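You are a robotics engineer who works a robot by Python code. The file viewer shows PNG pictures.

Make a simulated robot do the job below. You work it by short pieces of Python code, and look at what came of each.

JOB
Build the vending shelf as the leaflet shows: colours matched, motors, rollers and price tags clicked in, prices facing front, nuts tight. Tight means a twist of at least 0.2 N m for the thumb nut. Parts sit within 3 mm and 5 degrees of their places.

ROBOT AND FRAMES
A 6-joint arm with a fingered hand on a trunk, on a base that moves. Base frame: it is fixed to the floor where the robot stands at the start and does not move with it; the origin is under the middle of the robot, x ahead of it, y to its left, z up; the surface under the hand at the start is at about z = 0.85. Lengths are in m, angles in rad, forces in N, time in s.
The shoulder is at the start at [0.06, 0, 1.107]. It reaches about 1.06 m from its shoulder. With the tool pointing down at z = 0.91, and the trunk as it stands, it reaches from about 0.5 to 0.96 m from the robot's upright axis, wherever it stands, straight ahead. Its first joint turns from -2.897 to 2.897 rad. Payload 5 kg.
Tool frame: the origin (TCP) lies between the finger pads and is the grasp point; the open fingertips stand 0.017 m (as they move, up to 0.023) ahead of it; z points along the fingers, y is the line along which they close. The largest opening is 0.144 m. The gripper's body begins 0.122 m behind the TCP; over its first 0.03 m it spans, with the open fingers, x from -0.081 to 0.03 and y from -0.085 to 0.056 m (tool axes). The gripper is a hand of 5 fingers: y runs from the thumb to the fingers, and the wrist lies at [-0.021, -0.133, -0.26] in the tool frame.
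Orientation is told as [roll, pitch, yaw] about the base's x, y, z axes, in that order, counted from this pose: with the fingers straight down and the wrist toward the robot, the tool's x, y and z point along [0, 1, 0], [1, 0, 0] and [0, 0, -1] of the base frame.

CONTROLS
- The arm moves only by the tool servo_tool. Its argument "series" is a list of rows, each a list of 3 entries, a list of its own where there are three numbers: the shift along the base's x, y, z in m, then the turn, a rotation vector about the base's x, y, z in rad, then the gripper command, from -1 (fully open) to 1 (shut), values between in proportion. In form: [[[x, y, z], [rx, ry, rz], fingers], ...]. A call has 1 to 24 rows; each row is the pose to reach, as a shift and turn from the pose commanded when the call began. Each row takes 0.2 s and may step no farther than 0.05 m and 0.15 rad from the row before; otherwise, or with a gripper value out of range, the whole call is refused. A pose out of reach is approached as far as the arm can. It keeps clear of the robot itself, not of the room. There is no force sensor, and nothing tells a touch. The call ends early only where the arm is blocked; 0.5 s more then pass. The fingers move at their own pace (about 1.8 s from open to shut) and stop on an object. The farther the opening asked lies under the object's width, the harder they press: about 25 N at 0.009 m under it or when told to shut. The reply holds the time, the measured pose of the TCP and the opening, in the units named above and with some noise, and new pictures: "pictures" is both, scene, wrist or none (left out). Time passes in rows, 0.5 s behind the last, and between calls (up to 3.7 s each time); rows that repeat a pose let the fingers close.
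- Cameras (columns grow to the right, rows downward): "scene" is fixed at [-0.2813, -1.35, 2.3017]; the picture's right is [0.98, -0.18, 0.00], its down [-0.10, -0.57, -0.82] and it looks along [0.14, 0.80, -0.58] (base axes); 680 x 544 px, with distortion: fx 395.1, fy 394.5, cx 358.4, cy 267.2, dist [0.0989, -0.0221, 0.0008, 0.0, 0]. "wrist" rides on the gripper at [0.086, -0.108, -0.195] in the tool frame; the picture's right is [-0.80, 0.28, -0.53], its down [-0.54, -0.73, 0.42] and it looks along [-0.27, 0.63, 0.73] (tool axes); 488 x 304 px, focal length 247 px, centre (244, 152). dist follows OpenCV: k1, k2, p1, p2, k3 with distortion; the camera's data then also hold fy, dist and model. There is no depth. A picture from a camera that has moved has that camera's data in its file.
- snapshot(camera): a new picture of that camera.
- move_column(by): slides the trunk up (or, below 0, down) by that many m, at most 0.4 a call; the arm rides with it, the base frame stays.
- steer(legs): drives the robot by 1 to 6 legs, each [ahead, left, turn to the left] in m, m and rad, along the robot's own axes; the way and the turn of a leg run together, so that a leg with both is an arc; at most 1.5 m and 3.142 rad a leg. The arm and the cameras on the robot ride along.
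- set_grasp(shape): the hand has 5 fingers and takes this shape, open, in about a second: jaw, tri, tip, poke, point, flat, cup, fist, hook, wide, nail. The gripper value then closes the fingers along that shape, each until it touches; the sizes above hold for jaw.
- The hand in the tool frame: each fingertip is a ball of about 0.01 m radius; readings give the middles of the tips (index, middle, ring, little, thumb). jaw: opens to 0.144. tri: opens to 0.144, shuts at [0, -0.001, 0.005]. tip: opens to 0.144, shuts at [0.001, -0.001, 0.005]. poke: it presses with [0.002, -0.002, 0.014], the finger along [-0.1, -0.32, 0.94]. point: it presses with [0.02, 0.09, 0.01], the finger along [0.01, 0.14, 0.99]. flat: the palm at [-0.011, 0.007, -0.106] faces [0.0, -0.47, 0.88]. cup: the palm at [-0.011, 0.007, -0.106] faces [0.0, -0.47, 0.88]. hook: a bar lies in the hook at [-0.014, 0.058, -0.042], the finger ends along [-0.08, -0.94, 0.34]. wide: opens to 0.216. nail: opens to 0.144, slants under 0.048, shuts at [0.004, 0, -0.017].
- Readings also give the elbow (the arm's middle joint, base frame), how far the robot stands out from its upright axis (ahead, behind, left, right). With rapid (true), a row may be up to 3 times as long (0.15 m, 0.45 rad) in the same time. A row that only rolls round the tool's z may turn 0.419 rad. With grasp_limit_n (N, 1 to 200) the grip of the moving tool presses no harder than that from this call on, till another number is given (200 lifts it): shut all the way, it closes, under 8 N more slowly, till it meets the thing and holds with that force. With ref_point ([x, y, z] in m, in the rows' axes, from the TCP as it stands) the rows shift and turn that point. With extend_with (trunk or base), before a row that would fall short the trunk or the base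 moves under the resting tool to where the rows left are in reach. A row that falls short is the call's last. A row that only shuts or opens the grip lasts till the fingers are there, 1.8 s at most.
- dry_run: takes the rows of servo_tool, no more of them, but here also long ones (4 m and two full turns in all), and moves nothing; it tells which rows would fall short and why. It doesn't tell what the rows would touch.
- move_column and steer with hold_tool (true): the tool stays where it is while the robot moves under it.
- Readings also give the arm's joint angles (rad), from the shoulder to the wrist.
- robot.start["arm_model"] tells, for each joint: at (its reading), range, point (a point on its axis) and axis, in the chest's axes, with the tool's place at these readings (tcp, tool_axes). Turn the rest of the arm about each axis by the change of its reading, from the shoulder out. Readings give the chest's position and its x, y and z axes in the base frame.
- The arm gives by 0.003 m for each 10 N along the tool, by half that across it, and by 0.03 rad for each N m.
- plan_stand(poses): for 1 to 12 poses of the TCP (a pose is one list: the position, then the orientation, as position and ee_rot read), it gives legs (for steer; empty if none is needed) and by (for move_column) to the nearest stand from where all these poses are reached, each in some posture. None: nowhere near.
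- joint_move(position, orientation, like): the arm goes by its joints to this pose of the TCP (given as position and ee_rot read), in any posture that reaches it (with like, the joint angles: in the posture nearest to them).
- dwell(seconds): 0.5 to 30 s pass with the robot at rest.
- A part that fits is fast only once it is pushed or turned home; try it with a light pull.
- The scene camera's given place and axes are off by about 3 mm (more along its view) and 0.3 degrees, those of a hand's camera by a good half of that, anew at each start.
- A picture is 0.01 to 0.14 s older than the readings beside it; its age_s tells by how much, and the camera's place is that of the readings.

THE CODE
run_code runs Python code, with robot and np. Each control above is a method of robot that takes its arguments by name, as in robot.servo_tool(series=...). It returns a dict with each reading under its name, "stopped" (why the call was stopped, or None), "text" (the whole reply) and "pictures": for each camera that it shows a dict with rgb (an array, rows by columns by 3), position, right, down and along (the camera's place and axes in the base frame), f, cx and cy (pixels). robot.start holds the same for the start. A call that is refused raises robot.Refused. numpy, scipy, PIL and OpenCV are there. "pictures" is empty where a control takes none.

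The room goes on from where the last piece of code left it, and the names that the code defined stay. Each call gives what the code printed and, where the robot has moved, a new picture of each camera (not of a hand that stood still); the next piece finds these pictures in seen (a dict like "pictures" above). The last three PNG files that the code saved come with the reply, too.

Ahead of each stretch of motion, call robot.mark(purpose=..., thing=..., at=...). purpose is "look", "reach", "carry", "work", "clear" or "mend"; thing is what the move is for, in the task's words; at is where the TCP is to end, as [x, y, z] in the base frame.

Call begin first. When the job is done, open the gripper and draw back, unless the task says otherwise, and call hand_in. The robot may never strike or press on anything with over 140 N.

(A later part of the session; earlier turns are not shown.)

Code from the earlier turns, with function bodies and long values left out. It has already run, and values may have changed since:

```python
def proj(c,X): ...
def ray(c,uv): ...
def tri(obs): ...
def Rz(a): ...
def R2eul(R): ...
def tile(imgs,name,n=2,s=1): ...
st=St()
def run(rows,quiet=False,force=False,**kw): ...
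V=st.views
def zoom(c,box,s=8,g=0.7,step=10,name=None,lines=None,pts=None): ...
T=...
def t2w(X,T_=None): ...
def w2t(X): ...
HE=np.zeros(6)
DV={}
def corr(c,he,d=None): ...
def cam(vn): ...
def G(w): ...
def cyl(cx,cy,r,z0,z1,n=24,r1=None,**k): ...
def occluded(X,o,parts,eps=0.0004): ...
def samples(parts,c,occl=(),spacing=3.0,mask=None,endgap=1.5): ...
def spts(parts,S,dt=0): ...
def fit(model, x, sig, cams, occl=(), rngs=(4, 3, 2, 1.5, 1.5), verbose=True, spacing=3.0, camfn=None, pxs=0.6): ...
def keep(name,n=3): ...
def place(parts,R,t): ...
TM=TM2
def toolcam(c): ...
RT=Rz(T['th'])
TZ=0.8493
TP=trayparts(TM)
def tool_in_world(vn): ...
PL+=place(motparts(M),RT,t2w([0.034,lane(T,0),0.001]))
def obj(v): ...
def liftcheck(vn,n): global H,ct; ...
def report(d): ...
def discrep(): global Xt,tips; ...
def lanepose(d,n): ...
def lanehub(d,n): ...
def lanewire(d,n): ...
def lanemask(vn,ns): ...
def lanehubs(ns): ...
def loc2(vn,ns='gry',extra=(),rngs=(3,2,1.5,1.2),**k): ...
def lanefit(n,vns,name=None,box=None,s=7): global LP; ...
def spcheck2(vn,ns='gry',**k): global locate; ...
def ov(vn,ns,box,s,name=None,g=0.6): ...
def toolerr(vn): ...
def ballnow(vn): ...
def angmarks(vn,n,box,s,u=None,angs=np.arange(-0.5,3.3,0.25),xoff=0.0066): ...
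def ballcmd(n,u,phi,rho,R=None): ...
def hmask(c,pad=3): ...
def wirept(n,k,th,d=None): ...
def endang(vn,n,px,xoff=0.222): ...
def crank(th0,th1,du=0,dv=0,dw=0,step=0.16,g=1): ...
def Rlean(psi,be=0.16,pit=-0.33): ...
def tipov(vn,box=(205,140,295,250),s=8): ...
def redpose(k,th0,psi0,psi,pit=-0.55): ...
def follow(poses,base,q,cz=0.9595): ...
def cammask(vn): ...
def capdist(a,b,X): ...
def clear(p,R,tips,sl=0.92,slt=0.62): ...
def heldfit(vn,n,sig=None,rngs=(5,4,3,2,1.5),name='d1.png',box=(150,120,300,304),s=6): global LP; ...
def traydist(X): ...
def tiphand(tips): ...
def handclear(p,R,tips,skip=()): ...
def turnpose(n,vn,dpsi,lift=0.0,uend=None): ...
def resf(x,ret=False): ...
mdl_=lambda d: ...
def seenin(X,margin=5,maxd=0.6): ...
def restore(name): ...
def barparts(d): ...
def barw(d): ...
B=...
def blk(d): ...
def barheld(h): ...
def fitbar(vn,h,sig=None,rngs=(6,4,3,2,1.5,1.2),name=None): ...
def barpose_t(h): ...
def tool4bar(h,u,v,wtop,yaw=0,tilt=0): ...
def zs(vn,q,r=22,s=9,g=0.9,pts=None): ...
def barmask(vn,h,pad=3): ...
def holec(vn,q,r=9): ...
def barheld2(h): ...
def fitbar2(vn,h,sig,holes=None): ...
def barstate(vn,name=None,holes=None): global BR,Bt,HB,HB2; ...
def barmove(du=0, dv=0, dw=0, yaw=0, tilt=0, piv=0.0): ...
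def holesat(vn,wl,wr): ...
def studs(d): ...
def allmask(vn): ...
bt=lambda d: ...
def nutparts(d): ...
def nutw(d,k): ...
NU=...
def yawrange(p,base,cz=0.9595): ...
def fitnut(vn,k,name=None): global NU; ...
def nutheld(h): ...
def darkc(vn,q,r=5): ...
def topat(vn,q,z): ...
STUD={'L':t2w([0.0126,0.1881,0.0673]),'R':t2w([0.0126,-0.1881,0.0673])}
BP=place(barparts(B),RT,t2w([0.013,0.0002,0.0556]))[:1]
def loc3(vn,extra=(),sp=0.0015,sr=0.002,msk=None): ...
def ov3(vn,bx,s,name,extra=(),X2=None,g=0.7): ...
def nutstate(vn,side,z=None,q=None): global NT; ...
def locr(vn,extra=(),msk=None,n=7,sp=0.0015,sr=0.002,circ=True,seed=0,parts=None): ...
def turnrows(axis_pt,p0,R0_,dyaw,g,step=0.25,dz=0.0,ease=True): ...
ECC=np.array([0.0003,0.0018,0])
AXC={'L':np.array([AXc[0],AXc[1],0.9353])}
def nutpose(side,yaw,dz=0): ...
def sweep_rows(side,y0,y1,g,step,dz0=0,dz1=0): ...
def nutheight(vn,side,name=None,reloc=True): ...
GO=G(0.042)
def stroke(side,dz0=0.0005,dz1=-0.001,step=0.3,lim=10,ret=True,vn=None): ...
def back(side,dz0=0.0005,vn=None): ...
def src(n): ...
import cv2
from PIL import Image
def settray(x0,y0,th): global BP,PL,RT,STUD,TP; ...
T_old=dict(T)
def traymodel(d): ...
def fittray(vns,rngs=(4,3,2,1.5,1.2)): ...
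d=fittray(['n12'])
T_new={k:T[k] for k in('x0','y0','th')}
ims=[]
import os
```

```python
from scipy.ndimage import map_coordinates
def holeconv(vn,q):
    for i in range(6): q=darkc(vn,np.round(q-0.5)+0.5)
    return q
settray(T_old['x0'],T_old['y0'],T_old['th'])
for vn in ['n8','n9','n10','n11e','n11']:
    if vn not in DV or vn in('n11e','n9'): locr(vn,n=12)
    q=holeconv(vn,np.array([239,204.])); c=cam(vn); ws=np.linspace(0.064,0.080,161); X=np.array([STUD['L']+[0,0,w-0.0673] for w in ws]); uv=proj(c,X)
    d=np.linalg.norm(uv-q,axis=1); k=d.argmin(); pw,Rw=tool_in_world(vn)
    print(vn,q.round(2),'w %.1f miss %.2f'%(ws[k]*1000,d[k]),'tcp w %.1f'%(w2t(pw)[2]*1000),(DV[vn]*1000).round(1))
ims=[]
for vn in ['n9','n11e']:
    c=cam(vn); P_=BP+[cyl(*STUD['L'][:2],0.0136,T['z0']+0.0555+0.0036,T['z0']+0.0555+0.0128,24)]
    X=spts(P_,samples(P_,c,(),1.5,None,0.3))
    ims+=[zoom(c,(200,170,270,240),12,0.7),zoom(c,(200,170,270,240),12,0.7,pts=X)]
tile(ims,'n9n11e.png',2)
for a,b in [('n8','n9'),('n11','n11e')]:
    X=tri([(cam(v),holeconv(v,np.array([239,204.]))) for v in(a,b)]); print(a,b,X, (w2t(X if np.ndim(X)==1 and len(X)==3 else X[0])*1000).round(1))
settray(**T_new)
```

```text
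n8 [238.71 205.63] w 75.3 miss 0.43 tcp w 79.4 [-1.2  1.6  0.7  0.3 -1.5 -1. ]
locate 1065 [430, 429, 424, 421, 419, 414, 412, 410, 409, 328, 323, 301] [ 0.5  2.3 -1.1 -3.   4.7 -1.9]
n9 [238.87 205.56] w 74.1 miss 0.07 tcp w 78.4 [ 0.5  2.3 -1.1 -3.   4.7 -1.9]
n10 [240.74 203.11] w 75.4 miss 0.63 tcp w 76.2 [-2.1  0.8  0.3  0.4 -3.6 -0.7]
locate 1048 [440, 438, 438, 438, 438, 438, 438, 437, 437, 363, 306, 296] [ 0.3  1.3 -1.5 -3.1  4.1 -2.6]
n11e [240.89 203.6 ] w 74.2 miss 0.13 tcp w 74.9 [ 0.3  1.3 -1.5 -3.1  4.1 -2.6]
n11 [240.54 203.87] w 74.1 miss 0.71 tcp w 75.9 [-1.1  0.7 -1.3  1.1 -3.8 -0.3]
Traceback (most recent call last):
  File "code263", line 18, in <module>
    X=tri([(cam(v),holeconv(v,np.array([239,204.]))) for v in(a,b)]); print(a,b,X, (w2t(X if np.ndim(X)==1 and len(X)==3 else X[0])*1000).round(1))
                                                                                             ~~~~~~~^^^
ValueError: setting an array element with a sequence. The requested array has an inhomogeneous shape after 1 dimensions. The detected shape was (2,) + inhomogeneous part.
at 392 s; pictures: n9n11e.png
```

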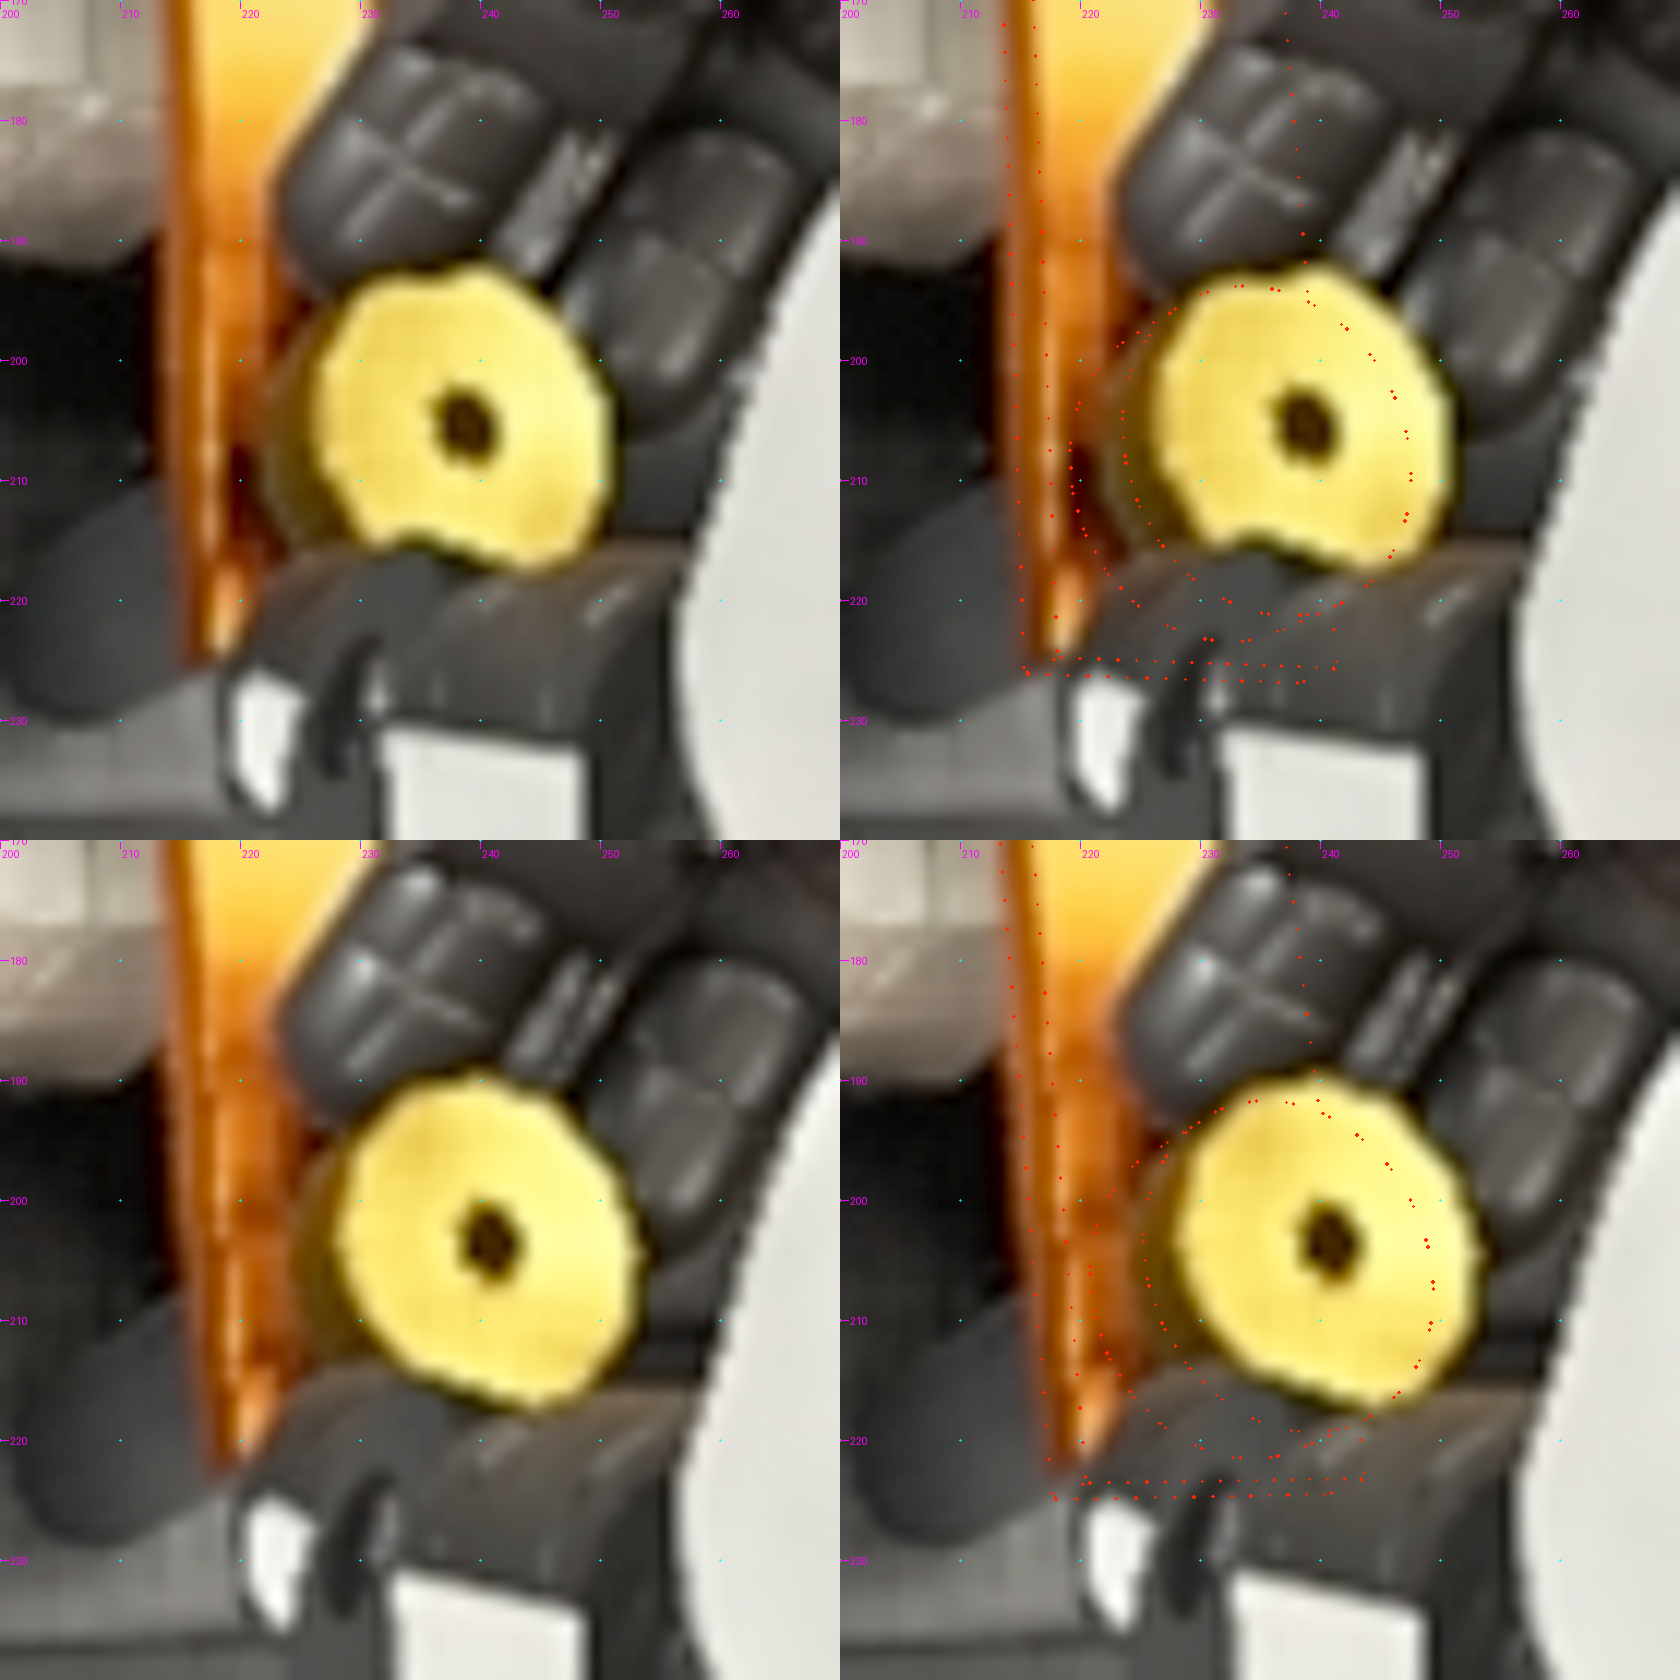

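```python
settray(**T_new)
for vn,q,z in [('n8',(239,205),0.0041),('n9',(239,205),0.0043),('n10',(240,203),0.0008),('n11e',(240,203),0.0007),('n11',(240,203),0.0018),('n12',(234,190),0.0009)]:
    q=holeconv(vn,np.array(q,float)); pw,Rw=tool_in_world(vn); print(vn,q.round(2),(topat(vn,q,z)*1000).round(1),'tcp',pw.round(4),'tilt',Rw[:2,2].round(3))
vn='n12'; q=holeconv(vn,np.array([234,190.])); c=cam(vn); ws=np.linspace(0.064,0.080,161); X=np.array([STUD['L']+[0,0,w-0.0673] for w in ws]); uv=proj(c,X); d=np.linalg.norm(uv-q,axis=1); k=d.argmin(); print(ws[k],d[k])
print(AXC,STUD,ECC)
for l in st.log[-8:]: print(l[0],((np.array(l[3])-l[1])*1000).round(1),l[4])
```

```text
n8 [238.71 205.63] [0.7 1.5 4.1] tcp [0.5886 0.1301 0.9397] tilt [0.001 0.004]
n9 [238.87 205.56] [0.4 1.8 4.3] tcp [0.5886 0.133  0.9387] tilt [ 0.002 -0.012]
n10 [240.74 203.11] [1.  3.1 0.8] tcp [0.5892 0.1288 0.9366] tilt [0.017 0.003]
n11e [240.89 203.6 ] [0.7 2.7 0.7] tcp [0.589  0.134  0.9353] tilt [ 0.002 -0.013]
n11 [240.54 203.87] [0.4 2.9 1.8] tcp [0.5886 0.129  0.9362] tilt [ 0.012 -0.001]
n12 [233.45 189.48] [12.8 11.7  0.9] tcp [0.5918 0.1263 0.9356] tilt [-0.002  0.004]
0.0746 1.1116161123525459
{'L': array([0.5762, 0.1303, 0.9353])} {'L': array([0.5769, 0.1329, 0.9276]), 'R': array([ 0.5335, -0.2408,  0.9276])} [0.0003 0.0018 0.    ]
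360.9 [1.2 1.4 1.3] [0.001, -0.004, 1.846]
361.6 [2.2 0.7 3.8] [0.0, -0.006, 1.846]
365.7 [ 0.9 -0.7  4.1] [0.009, -0.004, -2.15]
370.3 [0.9 0.3 3. ] [-0.014, 0.0, 1.897]
375.7 [1.5 0.5 2.6] [0.009, -0.005, -2.201]
380.6 [ 0.9 -0.7  2.2] [-0.009, 0.003, 1.898]
386.3 [ 2.8 -5.2  1.4] [0.015, -0.007, -2.201]
392.0 [1.1 1.1 0.9] [0.0, -0.003, 1.897]
at 392 s; pictures: none, as the robot has not moved
```

```python
LBL=np.array([0.702,-0.081,0.852]);LBR=np.array([0.641,-0.495,0.853]);LTR=np.array([0.793,-0.515,1.111]);LTL=np.array([0.854,-0.100,1.111])
ctr=(LBL+LBR+LTR+LTL)/4; res=[]
for vn,c in V.items():
    if c['rgb'].shape[1]!=488: continue
    try: cc=cam(vn)
    except Exception: continue
    P_=np.array([LBL+(LBR-LBL)*a+(LTL-LBL)*b for a in np.linspace(0,1,8) for b in np.linspace(0,1,6)])
    dep=(P_-cc['position'])@np.array(cc['along']); uv=proj(cc,P_); ok=(dep>0.05)&(uv[:,0]>0)&(uv[:,0]<488)&(uv[:,1]>0)&(uv[:,1]<304)
    m=hmask(cc,0); ok[ok]&=m[uv[ok,1].astype(int),uv[ok,0].astype(int)]==0
    res.append((ok.mean()/np.linalg.norm(cc['position']-ctr)**2,vn,ok.mean().round(2),np.linalg.norm(cc['position']-ctr).round(2)))
res.sort(reverse=True); print(res[:12])
def rectl(vn,W=900,Hh=650):
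    cc=cam(vn); a,b=np.meshgrid(np.linspace(0,1,W),np.linspace(1,0,Hh)); P_=LBL+(LBR-LBL)*a[...,None]+(LTL-LBL)*b[...,None]
    uv=proj(cc,P_.reshape(-1,3)).reshape(Hh,W,2).astype(np.float32)-0.5
    return Image.fromarray(cv2.remap(cc['rgb'],uv[...,0],uv[...,1],cv2.INTER_CUBIC))
tile([rectl(r[1]) for r in res[:4]],'leafr.png',2)
print(sorted(os.listdir('/workdir/runs/start0'))[:400])
```

```text
[(np.float64(5.224792965206421), 'l1', np.float64(0.56), np.float64(0.33)), (np.float64(4.9763046310166175), 'l2', np.float64(0.5), np.float64(0.32)), (np.float64(2.0314979426337314), 'd1g2', np.float64(0.31), np.float64(0.39)), (np.float64(1.9519907112493813), 't3', np.float64(0.31), np.float64(0.4)), (np.float64(1.9395781800916152), 's2p0', np.float64(0.48), np.float64(0.5)), (np.float64(1.905475359292752), 'm3p2', np.float64(0.44), np.float64(0.48)), (np.float64(1.8521175606725657), 's2p2', np.float64(0.42), np.float64(0.47)), (np.float64(1.8285780983236444), 'd1h', np.float64(0.27), np.float64(0.38)), (np.float64(1.8120858567949072), 'm3p3', np.float64(0.42), np.float64(0.48)), (np.float64(1.797839724107837), 'm3p1', np.float64(0.42), np.float64(0.48)), (np.float64(1.7896144153372444), 'm3p0', np.float64(0.42), np.float64(0.48)), (np.float64(1.7658230256529974), 's2p1', np.float64(0.42), np.float64(0.49))]
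['.link', '.mark', '.new', '.shown', 'a.png', 'b.png', 'c.png', 'c1.png', 'c2.png', 'cmp12.png', 'd1.png', 'd2.png', 'diff1112.png', 'e1.png', 'e2.png', 'e3.png', 'e4.png', 'e5.png', 'e6.png', 'e7.png', 'e8.png', 'e9.png', 'f1.png', 'f2.png', 'f3.png', 'f4.png', 'f5.png', 'f6.png', 'f7.png', 'f8.png', 'f9.png', 'g1.png', 'g2.png', 'g3.png', 'g4.png', 'g5.png', 'g6.png', 'g7.png', 'g8.png', 'h1.png', 'h2.png', 'h3.png', 'h4.png', 'h5.png', 'h6.png', 'h7.png', 'h8.png', 'h9.png', 'i1.png', 'i2.png', 'i3.png', 'i4.png', 'i5.png', 'i6.png', 'leafr.png', 'n12efull.png', 'n12full.png', 'n12z.png', 'n12z2.png', 'n9n11e.png', 'now.json', 'ov12.png', 'pics', 'printed.txt', 's_now.png', 'studviews.png', 'views.pkl', 'w_now.png']
at 392 s; pictures: leafr.png
```

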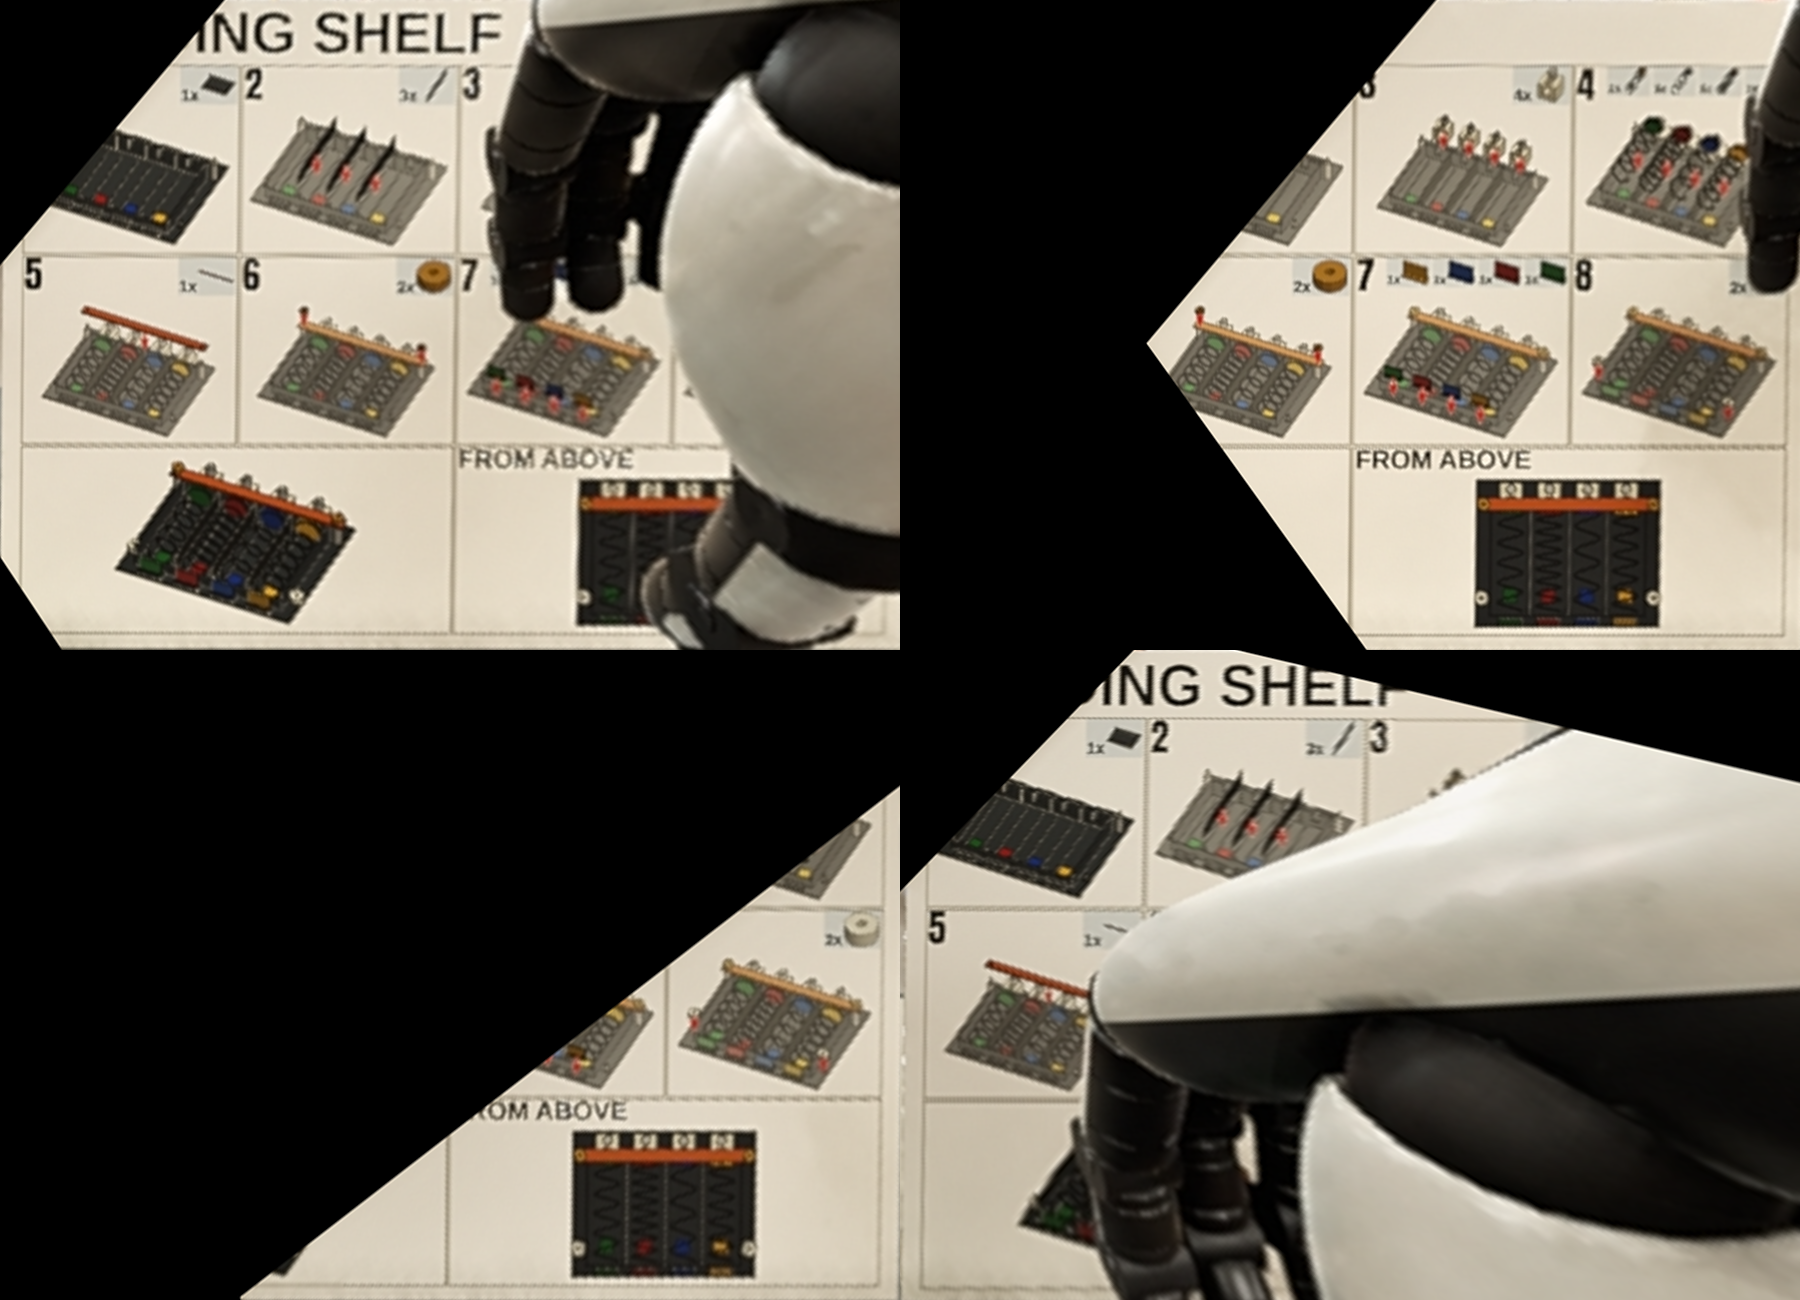

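```python
def nutang(vn,z=0.002,q=None,ret=False,ns=(12,)):
    ct=toolcam(V[vn]); im=V[vn]['rgb'].astype(float); ch=(im[...,0]+im[...,1])/2-0.6*im[...,2]
    C=topat(vn,holeconv(vn,np.array([239,204.])) if q is None else np.array(q,float),z)
    a=np.linspace(0,2*np.pi,240,endpoint=False); r=np.linspace(0.0105,0.0165,61)
    P_=C+np.stack([np.cos(a)[:,None]*r,np.sin(a)[:,None]*r,0*a[:,None]*r],-1); uv=proj(ct,P_.reshape(-1,3))-0.5
    I=map_coordinates(im[...,1]*0.6+im[...,0]*0.4,[uv[:,1],uv[:,0]],order=3).reshape(len(a),len(r))
    g=-np.gradient(I,axis=1); g=np.clip(g,0,None)**3; rr=(g*r).sum(1)/(g.sum(1)+1e-9); con=I[:,:8].mean(1)-I[:,-8:].mean(1)
    w=(con>25)*1.0; out=[]
    for n in ns:
        A=np.stack([np.ones_like(a),np.cos(a),np.sin(a),np.cos(2*a),np.sin(2*a),np.cos(3*a),np.sin(3*a),np.cos(n*a),np.sin(n*a)],1); ww=w.copy()
        for it in range(6):
            x=np.linalg.lstsq(A*ww[:,None],rr*ww,rcond=None)[0]; e=rr-A@x; ww=w/np.sqrt(1+(e/0.00015)**2)
        out.append((n,round(np.hypot(x[-2],x[-1])*1000,3),round(np.degrees(np.arctan2(x[-1],x[-2])/n)%(360/n),1),round(x[0]*1000,2)))
    return out if not ret else (a,rr,w)
for vn,q,z in [('n5',None,.005),('n6',None,.005),('n7',None,.005),('n8',None,.0041),('n9',None,.0043),('n10',None,.0008),('n11e',None,.0007),('n11',None,.0018),('n12',(234.4,190.9),.001)]:
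    yaw=np.degrees(R2eul(tool_in_world(vn)[1])[2]); o=nutang(vn,z,q,ns=(8,10,12,14,16)); 
    print(vn,'yaw %.1f'%yaw,[tuple(float(x) for x in t[:3]) for t in o],'world12 %.1f'%((90+yaw-o[2][2])%30))
```

```text
n5 yaw 105.7 [(8.0, 0.256, 20.1), (10.0, 0.24, 3.4), (12.0, 0.168, 0.7), (14.0, 0.065, 20.7), (16.0, 0.131, 16.1)] world12 15.0
n6 yaw 105.7 [(8.0, 0.193, 15.5), (10.0, 0.217, 3.4), (12.0, 0.184, 0.3), (14.0, 0.144, 23.7), (16.0, 0.078, 20.4)] world12 15.4
n7 yaw 105.7 [(8.0, 0.132, 7.0), (10.0, 0.27, 35.1), (12.0, 0.189, 27.5), (14.0, 0.107, 12.0), (16.0, 0.12, 19.9)] world12 18.2
n8 yaw 105.7 [(8.0, 0.081, 9.9), (10.0, 0.242, 35.6), (12.0, 0.198, 28.0), (14.0, 0.194, 12.1), (16.0, 0.173, 19.0)] world12 17.7
n9 yaw -123.4 [(8.0, 0.087, 23.1), (10.0, 0.095, 34.5), (12.0, 0.13, 21.7), (14.0, 0.073, 12.3), (16.0, 0.079, 11.8)] world12 4.9
n10 yaw 108.6 [(8.0, 0.043, 44.5), (10.0, 0.11, 28.3), (12.0, 0.147, 15.9), (14.0, 0.042, 7.4), (16.0, 0.043, 12.8)] world12 2.7
n11e yaw -126.2 [(8.0, 0.035, 6.3), (10.0, 0.106, 33.4), (12.0, 0.179, 3.9), (14.0, 0.086, 22.0), (16.0, 0.016, 8.2)] world12 19.9
n11 yaw 108.8 [(8.0, 0.081, 16.4), (10.0, 0.04, 8.8), (12.0, 0.17, 3.5), (14.0, 0.032, 15.7), (16.0, 0.055, 9.1)] world12 15.3
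n12 yaw 108.8 [(8.0, 0.056, 7.9), (10.0, 0.116, 2.8), (12.0, 0.15, 25.8), (14.0, 0.061, 10.6), (16.0, 0.073, 19.6)] world12 23.0
at 392 s; pictures: none, as the robot has not moved
```

```python
res=[]
for k in (1,2):
    X=np.array([NU['x%d'%k],NU['y%d'%k],TZ+0.006])
    for vn,c in V.items():
        if c['rgb'].shape[1]!=488: continue
        if k==1 and vn[0]=='n' and vn not in('n0','n1','n2'): continue
        try: cc=cam(vn)
        except Exception: continue
        d=X-cc['position']
        if d@np.array(cc['along'])<0.05: continue
        q=proj(cc,X)
        if not(15<q[0]<473 and 15<q[1]<289): continue
        if hmask(cc,0)[int(q[1]),int(q[0])]: continue
        L=np.linalg.norm(d); el=np.degrees(np.arcsin(-d[2]/L)); res.append((round(float(np.cos(np.radians(el))/L),2),vn,k,round(float(L),2),round(float(el)),q))
res.sort(key=lambda t:-t[0]); print([r[:5] for r in res[:24]])
ims=[]
for r in res[:12]:
    q=r[5]; cc=cam(r[1]); P_=nutw(NU,r[2]); h=int(np.ceil(6/r[3])); 
    ims.append(zoom(cc,(int(q[0])-20,int(q[1])-20,int(q[0])+20,int(q[1])+20),11,0.8))
tile(ims,'nutlow.png',4)
```

```text
[(2.36, 'k7', 1, 0.33, 40), (2.35, 'k8', 1, 0.33, 39), (2.35, 'k9', 1, 0.34, 38), (2.24, 'n1', 1, 0.25, 56), (2.14, 'k6', 1, 0.34, 43), (2.12, 'k10', 1, 0.35, 41), (2.11, 'k14', 1, 0.43, 25), (2.08, 'k7', 2, 0.41, 30), (2.06, 'k8', 2, 0.42, 30), (2.03, 'k9', 2, 0.43, 28), (2.02, 'd1p13', 1, 0.42, 32), (1.98, 'm2g1', 2, 0.37, 43), (1.96, 'k6', 2, 0.43, 33), (1.91, 'k10', 2, 0.45, 32), (1.89, 'd1p12', 1, 0.43, 35), (1.89, 'k5', 1, 0.35, 49), (1.87, 's1p2', 1, 0.34, 50), (1.86, 'd1p10', 1, 0.44, 35), (1.86, 'd1p11', 1, 0.44, 35), (1.85, 'd1p9', 1, 0.44, 35), (1.83, 'd1p4', 1, 0.44, 36), (1.83, 'd1p8', 1, 0.44, 36), (1.82, 's1g1', 1, 0.46, 33), (1.82, 's1p2', 2, 0.44, 37)]
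at 392 s; pictures: nutlow.png
```

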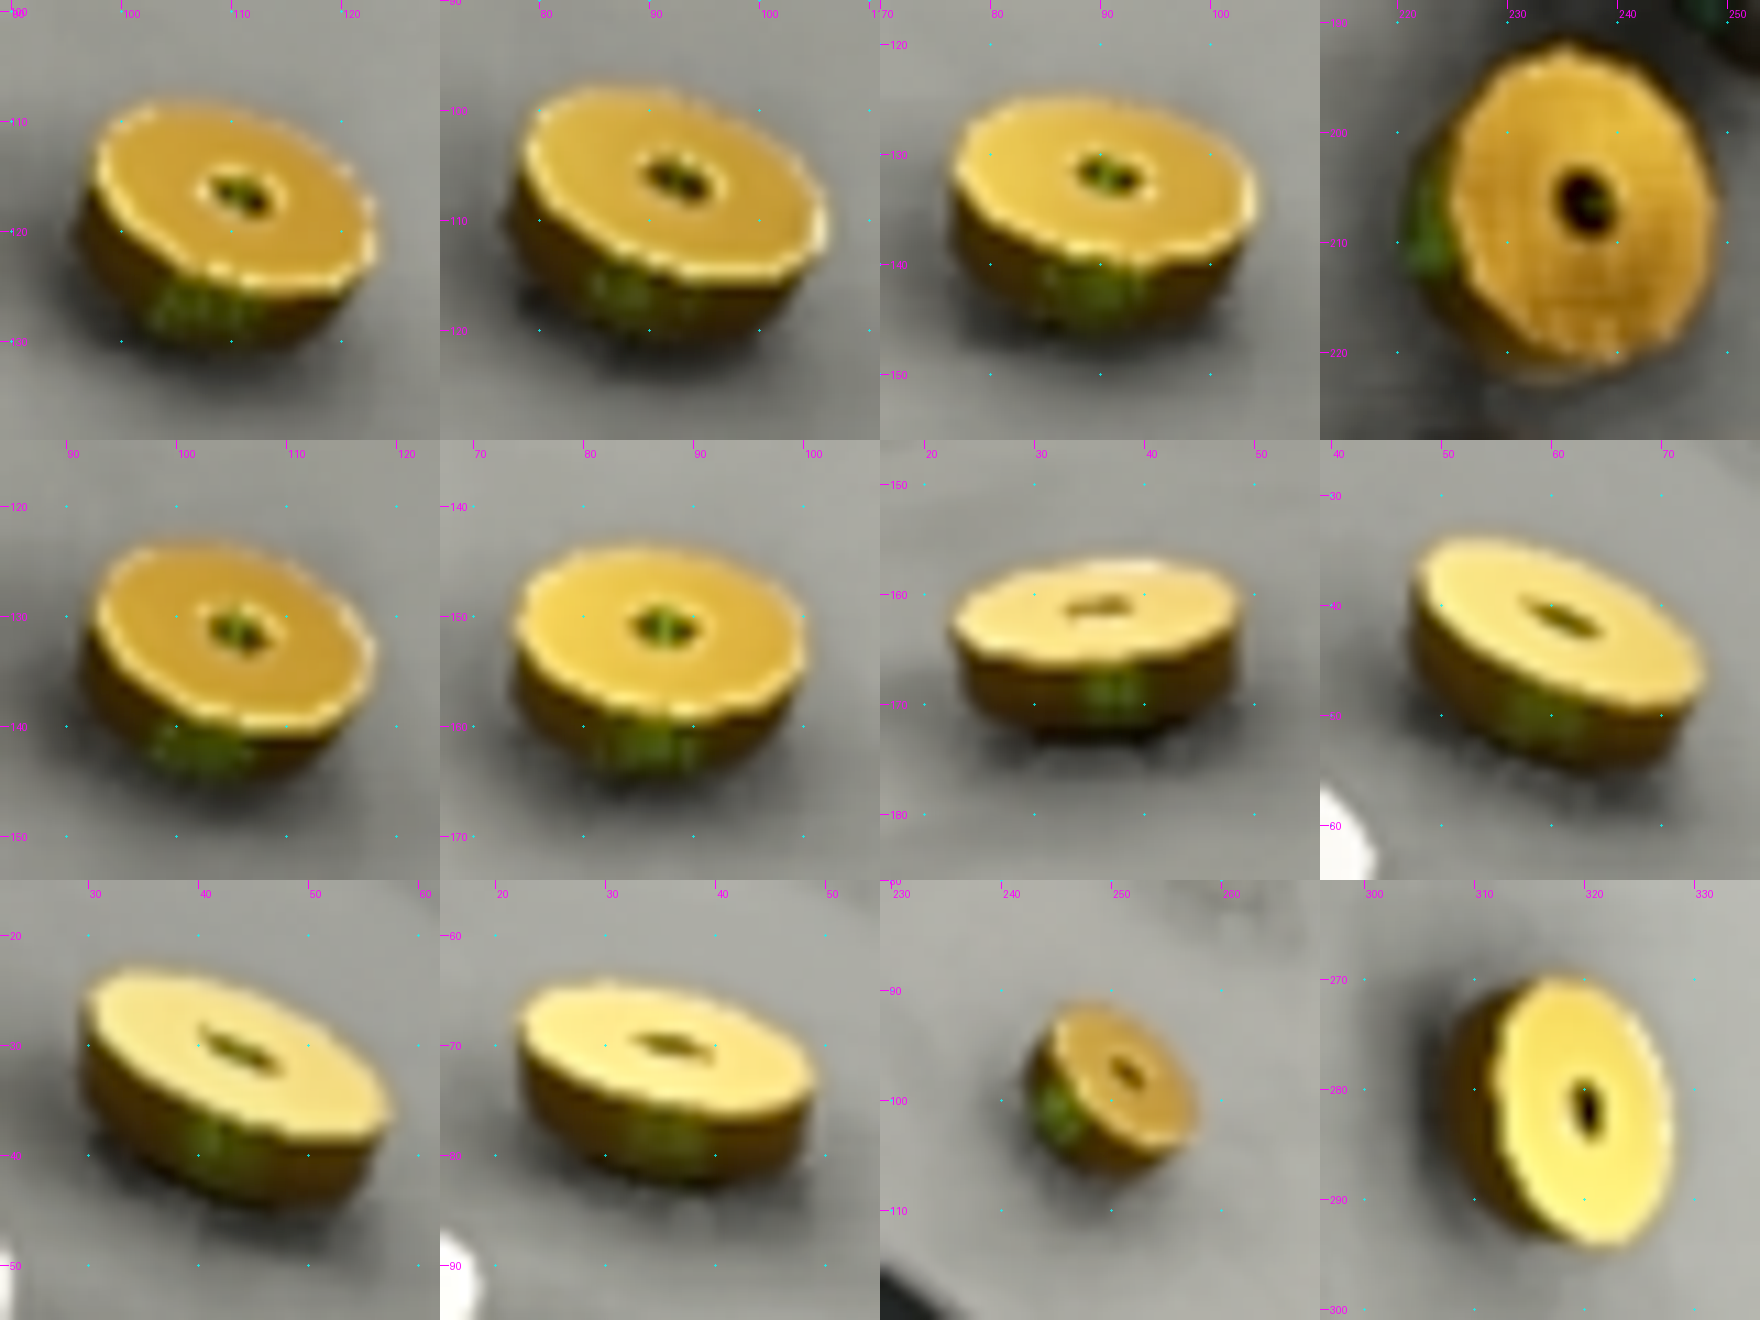

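```python
from scipy.optimize import least_squares
def track(va,vb,pts,h=9):
    A=cv2.cvtColor(V[va]['rgb'],cv2.COLOR_RGB2GRAY); Bm=cv2.cvtColor(V[vb]['rgb'],cv2.COLOR_RGB2GRAY)
    p=np.array(pts,np.float32).reshape(-1,1,2)-0.5
    q,s,e=cv2.calcOpticalFlowPyrLK(A,Bm,p,None,winSize=(2*h+1,2*h+1),maxLevel=1); return q.reshape(-1,2)+0.5
pts=[(175,30),(197,45),(238,74),(266,98),(262,13),(324,13),(388,97),(338,273),(363,288),(352,272),(395,15),(424,48),(440,65),(450,110)]
q=track('n11','n12',pts); print((q-np.array(pts)).round(2))
c1=cam('n11'); Xs=[]
for p_ in pts:
    d=ray(c1,p_); Xs.append(c1['position']+d*(TZ+0.012-c1['position'][2])/d[2])
Xs=np.array(Xs); c2=corr(V['n12'],HE)
def rs(v): return np.r_[(proj(corr(c2,np.zeros(6),v),Xs)-q).ravel()/0.15,(v-DV['n11']*0.5)/np.array([.0015]*3+[.003]*3)]
o=least_squares(rs,np.zeros(6),loss='soft_l1',x_scale=1e-3); print((o.x*1000).round(1),np.abs(rs(o.x)[:-6]).mean()*0.15)
DV['n12']=o.x; print(tool_in_world('n12')[0],tool_in_world('n12')[1][:2,2],tool_in_world('n11')[0])
d=fittray(['n12']); settray(T['x0']+d['dx'],T['y0']+d['dy'],T['th']+d['dth']); print({k:round(float(T[k]),4) for k in('x0','y0','th')},STUD,AXC)
vn='n12'; q=np.array([234.4,190.9]); c=cam(vn); ws=np.linspace(0.064,0.080,161); X=np.array([STUD['L']+[0,0,w-0.0673] for w in ws]); uv=proj(c,X); d=np.linalg.norm(uv-q,axis=1); k=d.argmin(); print(ws[k],d[k])
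print(topat('n12',q,0.0015))
```

```text
[[-0.83  1.19]
 [-0.88  1.08]
 [-0.63  0.68]
 [-0.47  0.3 ]
 [-0.45  1.18]
 [-1.41  0.99]
 [-0.18  0.01]
 [ 1.64  0.07]
 [ 1.69 -0.11]
 [ 1.6  -0.06]
 [-1.35  0.5 ]
 [-1.18  0.01]
 [-0.74 -0.24]
 [ 0.08 -0.91]]
[-2.   2.5 -0.5  1.9 -2.6 -0.1] 0.11312309965948536
[0.5891 0.129  0.9353] [0.0009 0.0028] [0.5886 0.129  0.9362]
n [961] med res 0.21 dx=-1.5(0.1) dy=2.5(0.0) dth=-0.4(0.4)
{'x0': 0.5412, 'y0': -0.05, 'th': -0.116} {'L': array([0.5755, 0.1354, 0.9276]), 'R': array([ 0.5319, -0.2382,  0.9276])} {'L': array([0.5748, 0.1328, 0.9353])}
0.0742 0.758579464929804
[0.0111 0.0113 0.0015]
at 392 s; pictures: none, as the robot has not moved
```

```python
T_new={k:T[k] for k in('x0','y0','th')}; AXC_new=AXC['L'].copy()
settray(T_old['x0'],T_old['y0'],T_old['th'])
def hitparts(c,q,parts):
    d=ray(c,q); o=np.array(c['position']); ts=np.linspace(0.15,0.7,1101); lo,hi=0.15,(TZ-o[2])/d[2]
    X=o+d*np.linspace(lo,hi,400)[:,None]; oc=occluded(X,o,parts); k=np.argmax(oc) if oc.any() else -1; return X[k]
def regto(va,vb,box_=(3,3,485,301),guess=True):
    ca=cam(va); m=lanemask(va,'grby').copy(); cv2.circle(m,(239,204),20,1,-1); m=cv2.dilate(m,np.ones((7,7),np.uint8))
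    A=cv2.cvtColor(V[va]['rgb'],cv2.COLOR_RGB2GRAY); Bm=cv2.cvtColor(V[vb]['rgb'],cv2.COLOR_RGB2GRAY)
    p=cv2.goodFeaturesToTrack(A,120,0.01,6,mask=(1-(m>0)).astype(np.uint8)).reshape(-1,2)+0.5
    p=np.array([x for x in p if ray(ca,x)[2]<-0.35])
    Xs=np.array([hitparts(ca,x,TP+PL+BP+lanehubs('grby')) for x in p]); g=proj(cam(vb),Xs)
    q,s,e=cv2.calcOpticalFlowPyrLK(A,Bm,(p-0.5).astype(np.float32).reshape(-1,1,2),(g-0.5).astype(np.float32).reshape(-1,1,2),winSize=(11,11),maxLevel=0,flags=cv2.OPTFLOW_USE_INITIAL_FLOW); q=q.reshape(-1,2)+0.5
    c2=corr(V[vb],HE); rs=lambda v:np.r_[(proj(corr(c2,np.zeros(6),v),Xs)-q).ravel()/0.15,v/np.array([.002]*3+[.004]*3)]
    o=least_squares(rs,DV[vb],loss='cauchy',x_scale=1e-3); print(len(p),'med',np.median(np.abs(rs(o.x)[:-6]))*0.15); return o.x
def nuth(vn,q):
    c=cam(vn); ws=np.linspace(0.064,0.080,321); X=np.array([STUD['L']+[0,0,w-0.0673] for w in ws]); uv=proj(c,X); d=np.linalg.norm(uv-q,axis=1); k=d.argmin(); return round(ws[k]*1000,2),round(d[k],2)
def holefit(vn,q):
    im=V[vn]['rgb'].astype(float); I=im[...,0]+im[...,1]
    for i in range(5):
        yy,xx=np.mgrid[int(q[1])-7:int(q[1])+8,int(q[0])-7:int(q[0])+8]; o=I[yy,xx]; dx,dy=xx+0.5-q[0],yy+0.5-q[1]; r=np.hypot(dx,dy); ring=(r>4.5)&(r<6.8)
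        A=np.stack([np.ones(ring.sum()),dx[ring],dy[ring]],1); x=np.linalg.lstsq(A,o[ring],rcond=None)[0]; ref=x[0]+x[1]*dx+x[2]*dy
        w=np.clip((0.9-o/ref)/0.45,0,1)*(r<4.6); q=np.array([(w*(xx+0.5)).sum(),(w*(yy+0.5)).sum()])/w.sum()
    return q
for vb in ['n7','n8','n10']:
    DV[vb]=regto('n11',vb); q=holefit(vb,np.array([239.5,204.5])); print(vb,q.round(2),nuth(vb,q),w2t(tool_in_world(vb)[0]).round(4))
q=holefit('n11',np.array([239.5,204.5])); print('n11',q.round(2),nuth('n11',q))
DV['n9']=regto('n11e','n9')
for vb in('n9','n11e'): q=holefit(vb,np.array([239.5,204.5])); print(vb,q.round(2),nuth(vb,q))
settray(**T_new); q=holefit('n12',np.array([234.4,190.9])); print('n12',q.round(2),nuth('n12',q),AXC,AXC_new)
```

```text
78 med 0.3937210350262319
n7 [238.72 205.49] (np.float64(75.65), np.float64(1.21)) [0.0128 0.187  0.0799]
78 med 0.37947554328212624
n8 [238.93 205.21] (np.float64(75.55), np.float64(1.09)) [0.0131 0.1872 0.0789]
78 med 0.1806391719183296
n10 [240.67 202.9 ] (np.float64(75.05), np.float64(1.22)) [0.0139 0.1859 0.0759]
n11 [240.54 203.51] (np.float64(74.35), np.float64(1.03))
69 med 0.2537309686228042
n9 [238.87 205.56] (np.float64(74.65), np.float64(0.37))
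n11e [240.87 203.61] (np.float64(74.15), np.float64(0.13))
n12 [234.49 190.83] (np.float64(74.4), np.float64(0.77)) {'L': array([0.5748, 0.1328, 0.9353])} [0.5748 0.1328 0.9353]
at 392 s; pictures: none, as the robot has not moved
```

```python
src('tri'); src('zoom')
def hf2(vn,q,r=4):
    im=V[vn]['rgb'].astype(float); I=im[...,0]
    for i in range(4):
        yy,xx=np.mgrid[int(q[1])-r:int(q[1])+r+1,int(q[0])-r:int(q[0])+r+1]; o=I[yy,xx]; ref=np.percentile(o,70); rr=np.hypot(xx+0.5-q[0],yy+0.5-q[1])
        w=np.clip((0.88*ref-o)/(0.4*ref),0,1)*(rr<r); q=np.array([(w*(xx+0.5)).sum(),(w*(yy+0.5)).sum()])/w.sum()
    return q
for k,vs in [(1,['k5','k6','k7','k8','k9','k10','k14','n0','n1','d1p13','s1p2']),(2,['k6','k7','k8','k9','k10','n5','n8','n10','n11','n12','m2g1'])]:
    obs=[]
    for vn in vs:
        c=cam(vn); q0_=proj(c,np.array([NU['x%d'%k],NU['y%d'%k],TZ+0.0128])); q=hf2(vn,q0_,3 if k==2 else 4); obs.append((c,q)); print(vn,vn in DV,(q-q0_).round(1),end='; ')
    X=tri(obs); print('\n',k,X)
ims=[]
for vn,k in [('k14',1),('k9',2),('k8',2),('k7',2),('k13',1),('k12',1),('k15',1),('k16',1)]:
    c=cam(vn); q=proj(c,np.array([NU['x%d'%k],NU['y%d'%k],TZ+0.004]))
    if 0<q[0]<488 and 0<q[1]<304:
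        x0,y0=int(q[0])-20,int(q[1])-16; a=c['rgb'][max(y0,0):y0+32,max(x0,0):x0+40].astype(float); a=np.clip(a/150,0,1)**0.8*255
        ims.append(Image.fromarray(a.astype(np.uint8)).resize((a.shape[1]*15,a.shape[0]*15),Image.LANCZOS))
tile(ims,'hub.png',3)
```

```text
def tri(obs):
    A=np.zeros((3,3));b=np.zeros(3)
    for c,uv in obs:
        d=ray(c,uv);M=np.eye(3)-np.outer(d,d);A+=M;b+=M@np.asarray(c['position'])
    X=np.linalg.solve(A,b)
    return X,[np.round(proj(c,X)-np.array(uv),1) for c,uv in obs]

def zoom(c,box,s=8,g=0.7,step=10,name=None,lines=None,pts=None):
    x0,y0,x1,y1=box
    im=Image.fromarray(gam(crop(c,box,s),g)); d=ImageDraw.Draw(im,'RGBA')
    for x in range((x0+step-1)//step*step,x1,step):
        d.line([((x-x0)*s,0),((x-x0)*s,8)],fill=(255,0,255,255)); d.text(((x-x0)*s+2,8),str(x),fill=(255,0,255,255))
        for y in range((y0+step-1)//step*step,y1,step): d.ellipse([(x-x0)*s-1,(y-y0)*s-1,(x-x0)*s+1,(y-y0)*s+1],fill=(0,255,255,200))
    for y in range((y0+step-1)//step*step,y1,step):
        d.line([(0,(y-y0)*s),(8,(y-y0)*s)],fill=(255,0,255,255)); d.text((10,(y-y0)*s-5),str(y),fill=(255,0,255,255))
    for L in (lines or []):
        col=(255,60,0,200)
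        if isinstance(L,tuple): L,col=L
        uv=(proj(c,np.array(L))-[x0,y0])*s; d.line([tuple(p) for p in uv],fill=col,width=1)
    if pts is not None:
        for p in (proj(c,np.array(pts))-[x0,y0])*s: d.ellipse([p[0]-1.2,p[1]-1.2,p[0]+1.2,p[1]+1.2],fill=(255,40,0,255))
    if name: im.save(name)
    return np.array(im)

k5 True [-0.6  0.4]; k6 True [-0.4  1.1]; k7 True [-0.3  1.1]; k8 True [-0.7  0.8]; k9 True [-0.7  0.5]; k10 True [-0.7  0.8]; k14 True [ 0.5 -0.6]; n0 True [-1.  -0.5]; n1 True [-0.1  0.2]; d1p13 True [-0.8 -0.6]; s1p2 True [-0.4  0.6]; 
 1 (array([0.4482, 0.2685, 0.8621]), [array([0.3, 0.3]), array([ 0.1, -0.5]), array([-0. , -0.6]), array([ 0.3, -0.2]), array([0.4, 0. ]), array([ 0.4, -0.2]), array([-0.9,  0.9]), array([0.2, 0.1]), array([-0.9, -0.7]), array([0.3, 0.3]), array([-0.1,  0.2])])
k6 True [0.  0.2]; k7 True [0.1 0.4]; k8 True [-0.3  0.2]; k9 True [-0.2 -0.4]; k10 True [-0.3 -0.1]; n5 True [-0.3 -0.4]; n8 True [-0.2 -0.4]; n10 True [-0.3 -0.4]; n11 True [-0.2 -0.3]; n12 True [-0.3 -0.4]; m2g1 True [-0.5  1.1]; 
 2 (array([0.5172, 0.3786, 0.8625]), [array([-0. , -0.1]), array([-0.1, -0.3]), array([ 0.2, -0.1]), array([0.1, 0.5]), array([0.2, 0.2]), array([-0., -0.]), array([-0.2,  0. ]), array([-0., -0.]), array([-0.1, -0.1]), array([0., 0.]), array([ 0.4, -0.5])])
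at 392 s; pictures: hub.png
```

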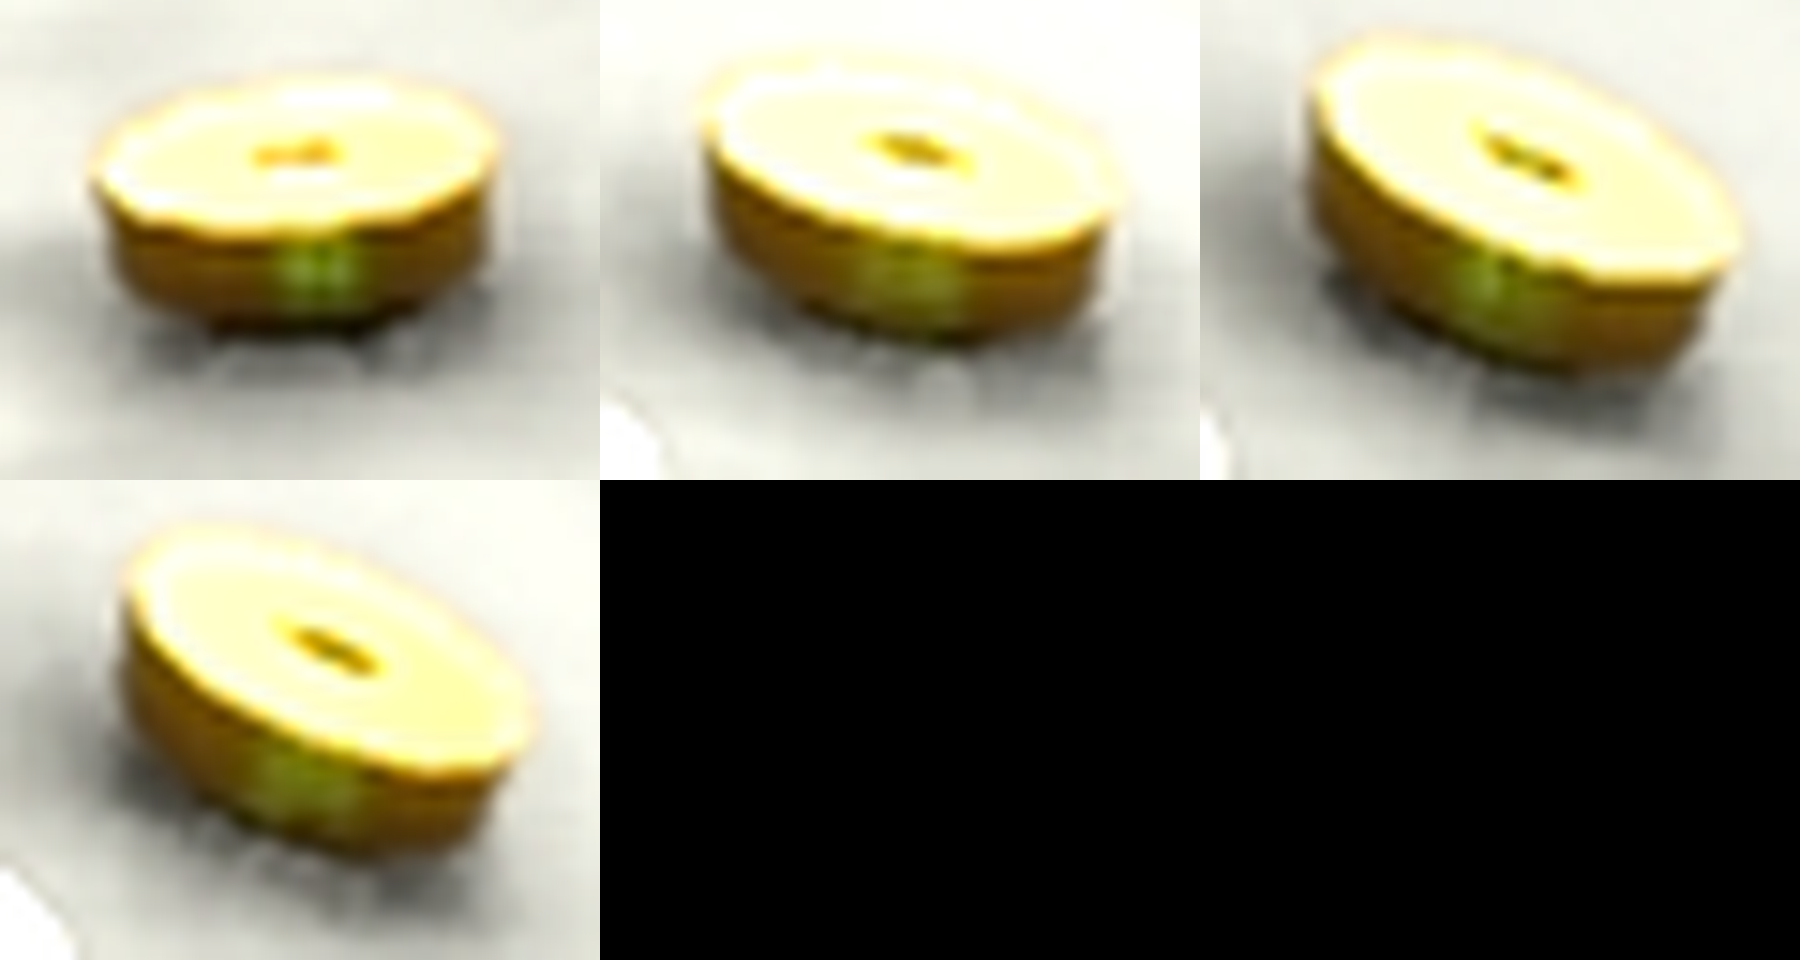

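```python
AXC['L']=AXC['L']+[-0.0003,0.0004,0]
GC=G(0.010)
p,R=nutpose('L',1.9,0.003)
rows=[((st.p+p)/2+[0,0,0.0005],R,GO),(p,R,GO),(p,R,GO),(p,R,GC),(p,R,GC)]
robot.mark(purpose='mend',thing='thumb nut',at=[float(x) for x in p])
run(rows,force=True,grasp_limit_n=10); keep('n13'); print(np.array(st.r['fingertips'])[[0,1,4]])
q=holefit('n13',np.array([239.,205])); locr('n13',n=10); print(q,nuth('n13',q),nutang('n13',0.004,q),'tcp',w2t(tool_in_world('n13')[0]).round(4))
zoom(V['n13'],(190,160,290,260),9,0.7,name='n13z.png')
```

```text
t 394.3 pos [0.5772, 0.1306, 0.9394] err mm [ 1.9 -1.   1.1] rot err [ 0.003  0.006 -0.002] w 0.0221 stopped None
[[ 0.0129  0.0193  0.0051]
 [-0.0128  0.0191  0.0051]
 [ 0.0002 -0.0199  0.0031]]
locate 1027 [613, 613, 612, 601, 597, 592, 588, 218, 217, 175] [ 1.1  0.5  0.2  2.4  1.6 -0. ]
[239.8733 204.4501] (np.float64(74.7), np.float64(0.46)) [(12, np.float64(0.225), np.float64(19.9), np.float64(13.12))] tcp [0.0146 0.1862 0.077 ]
at 394 s; pictures: scene, wrist, n13z.png
```

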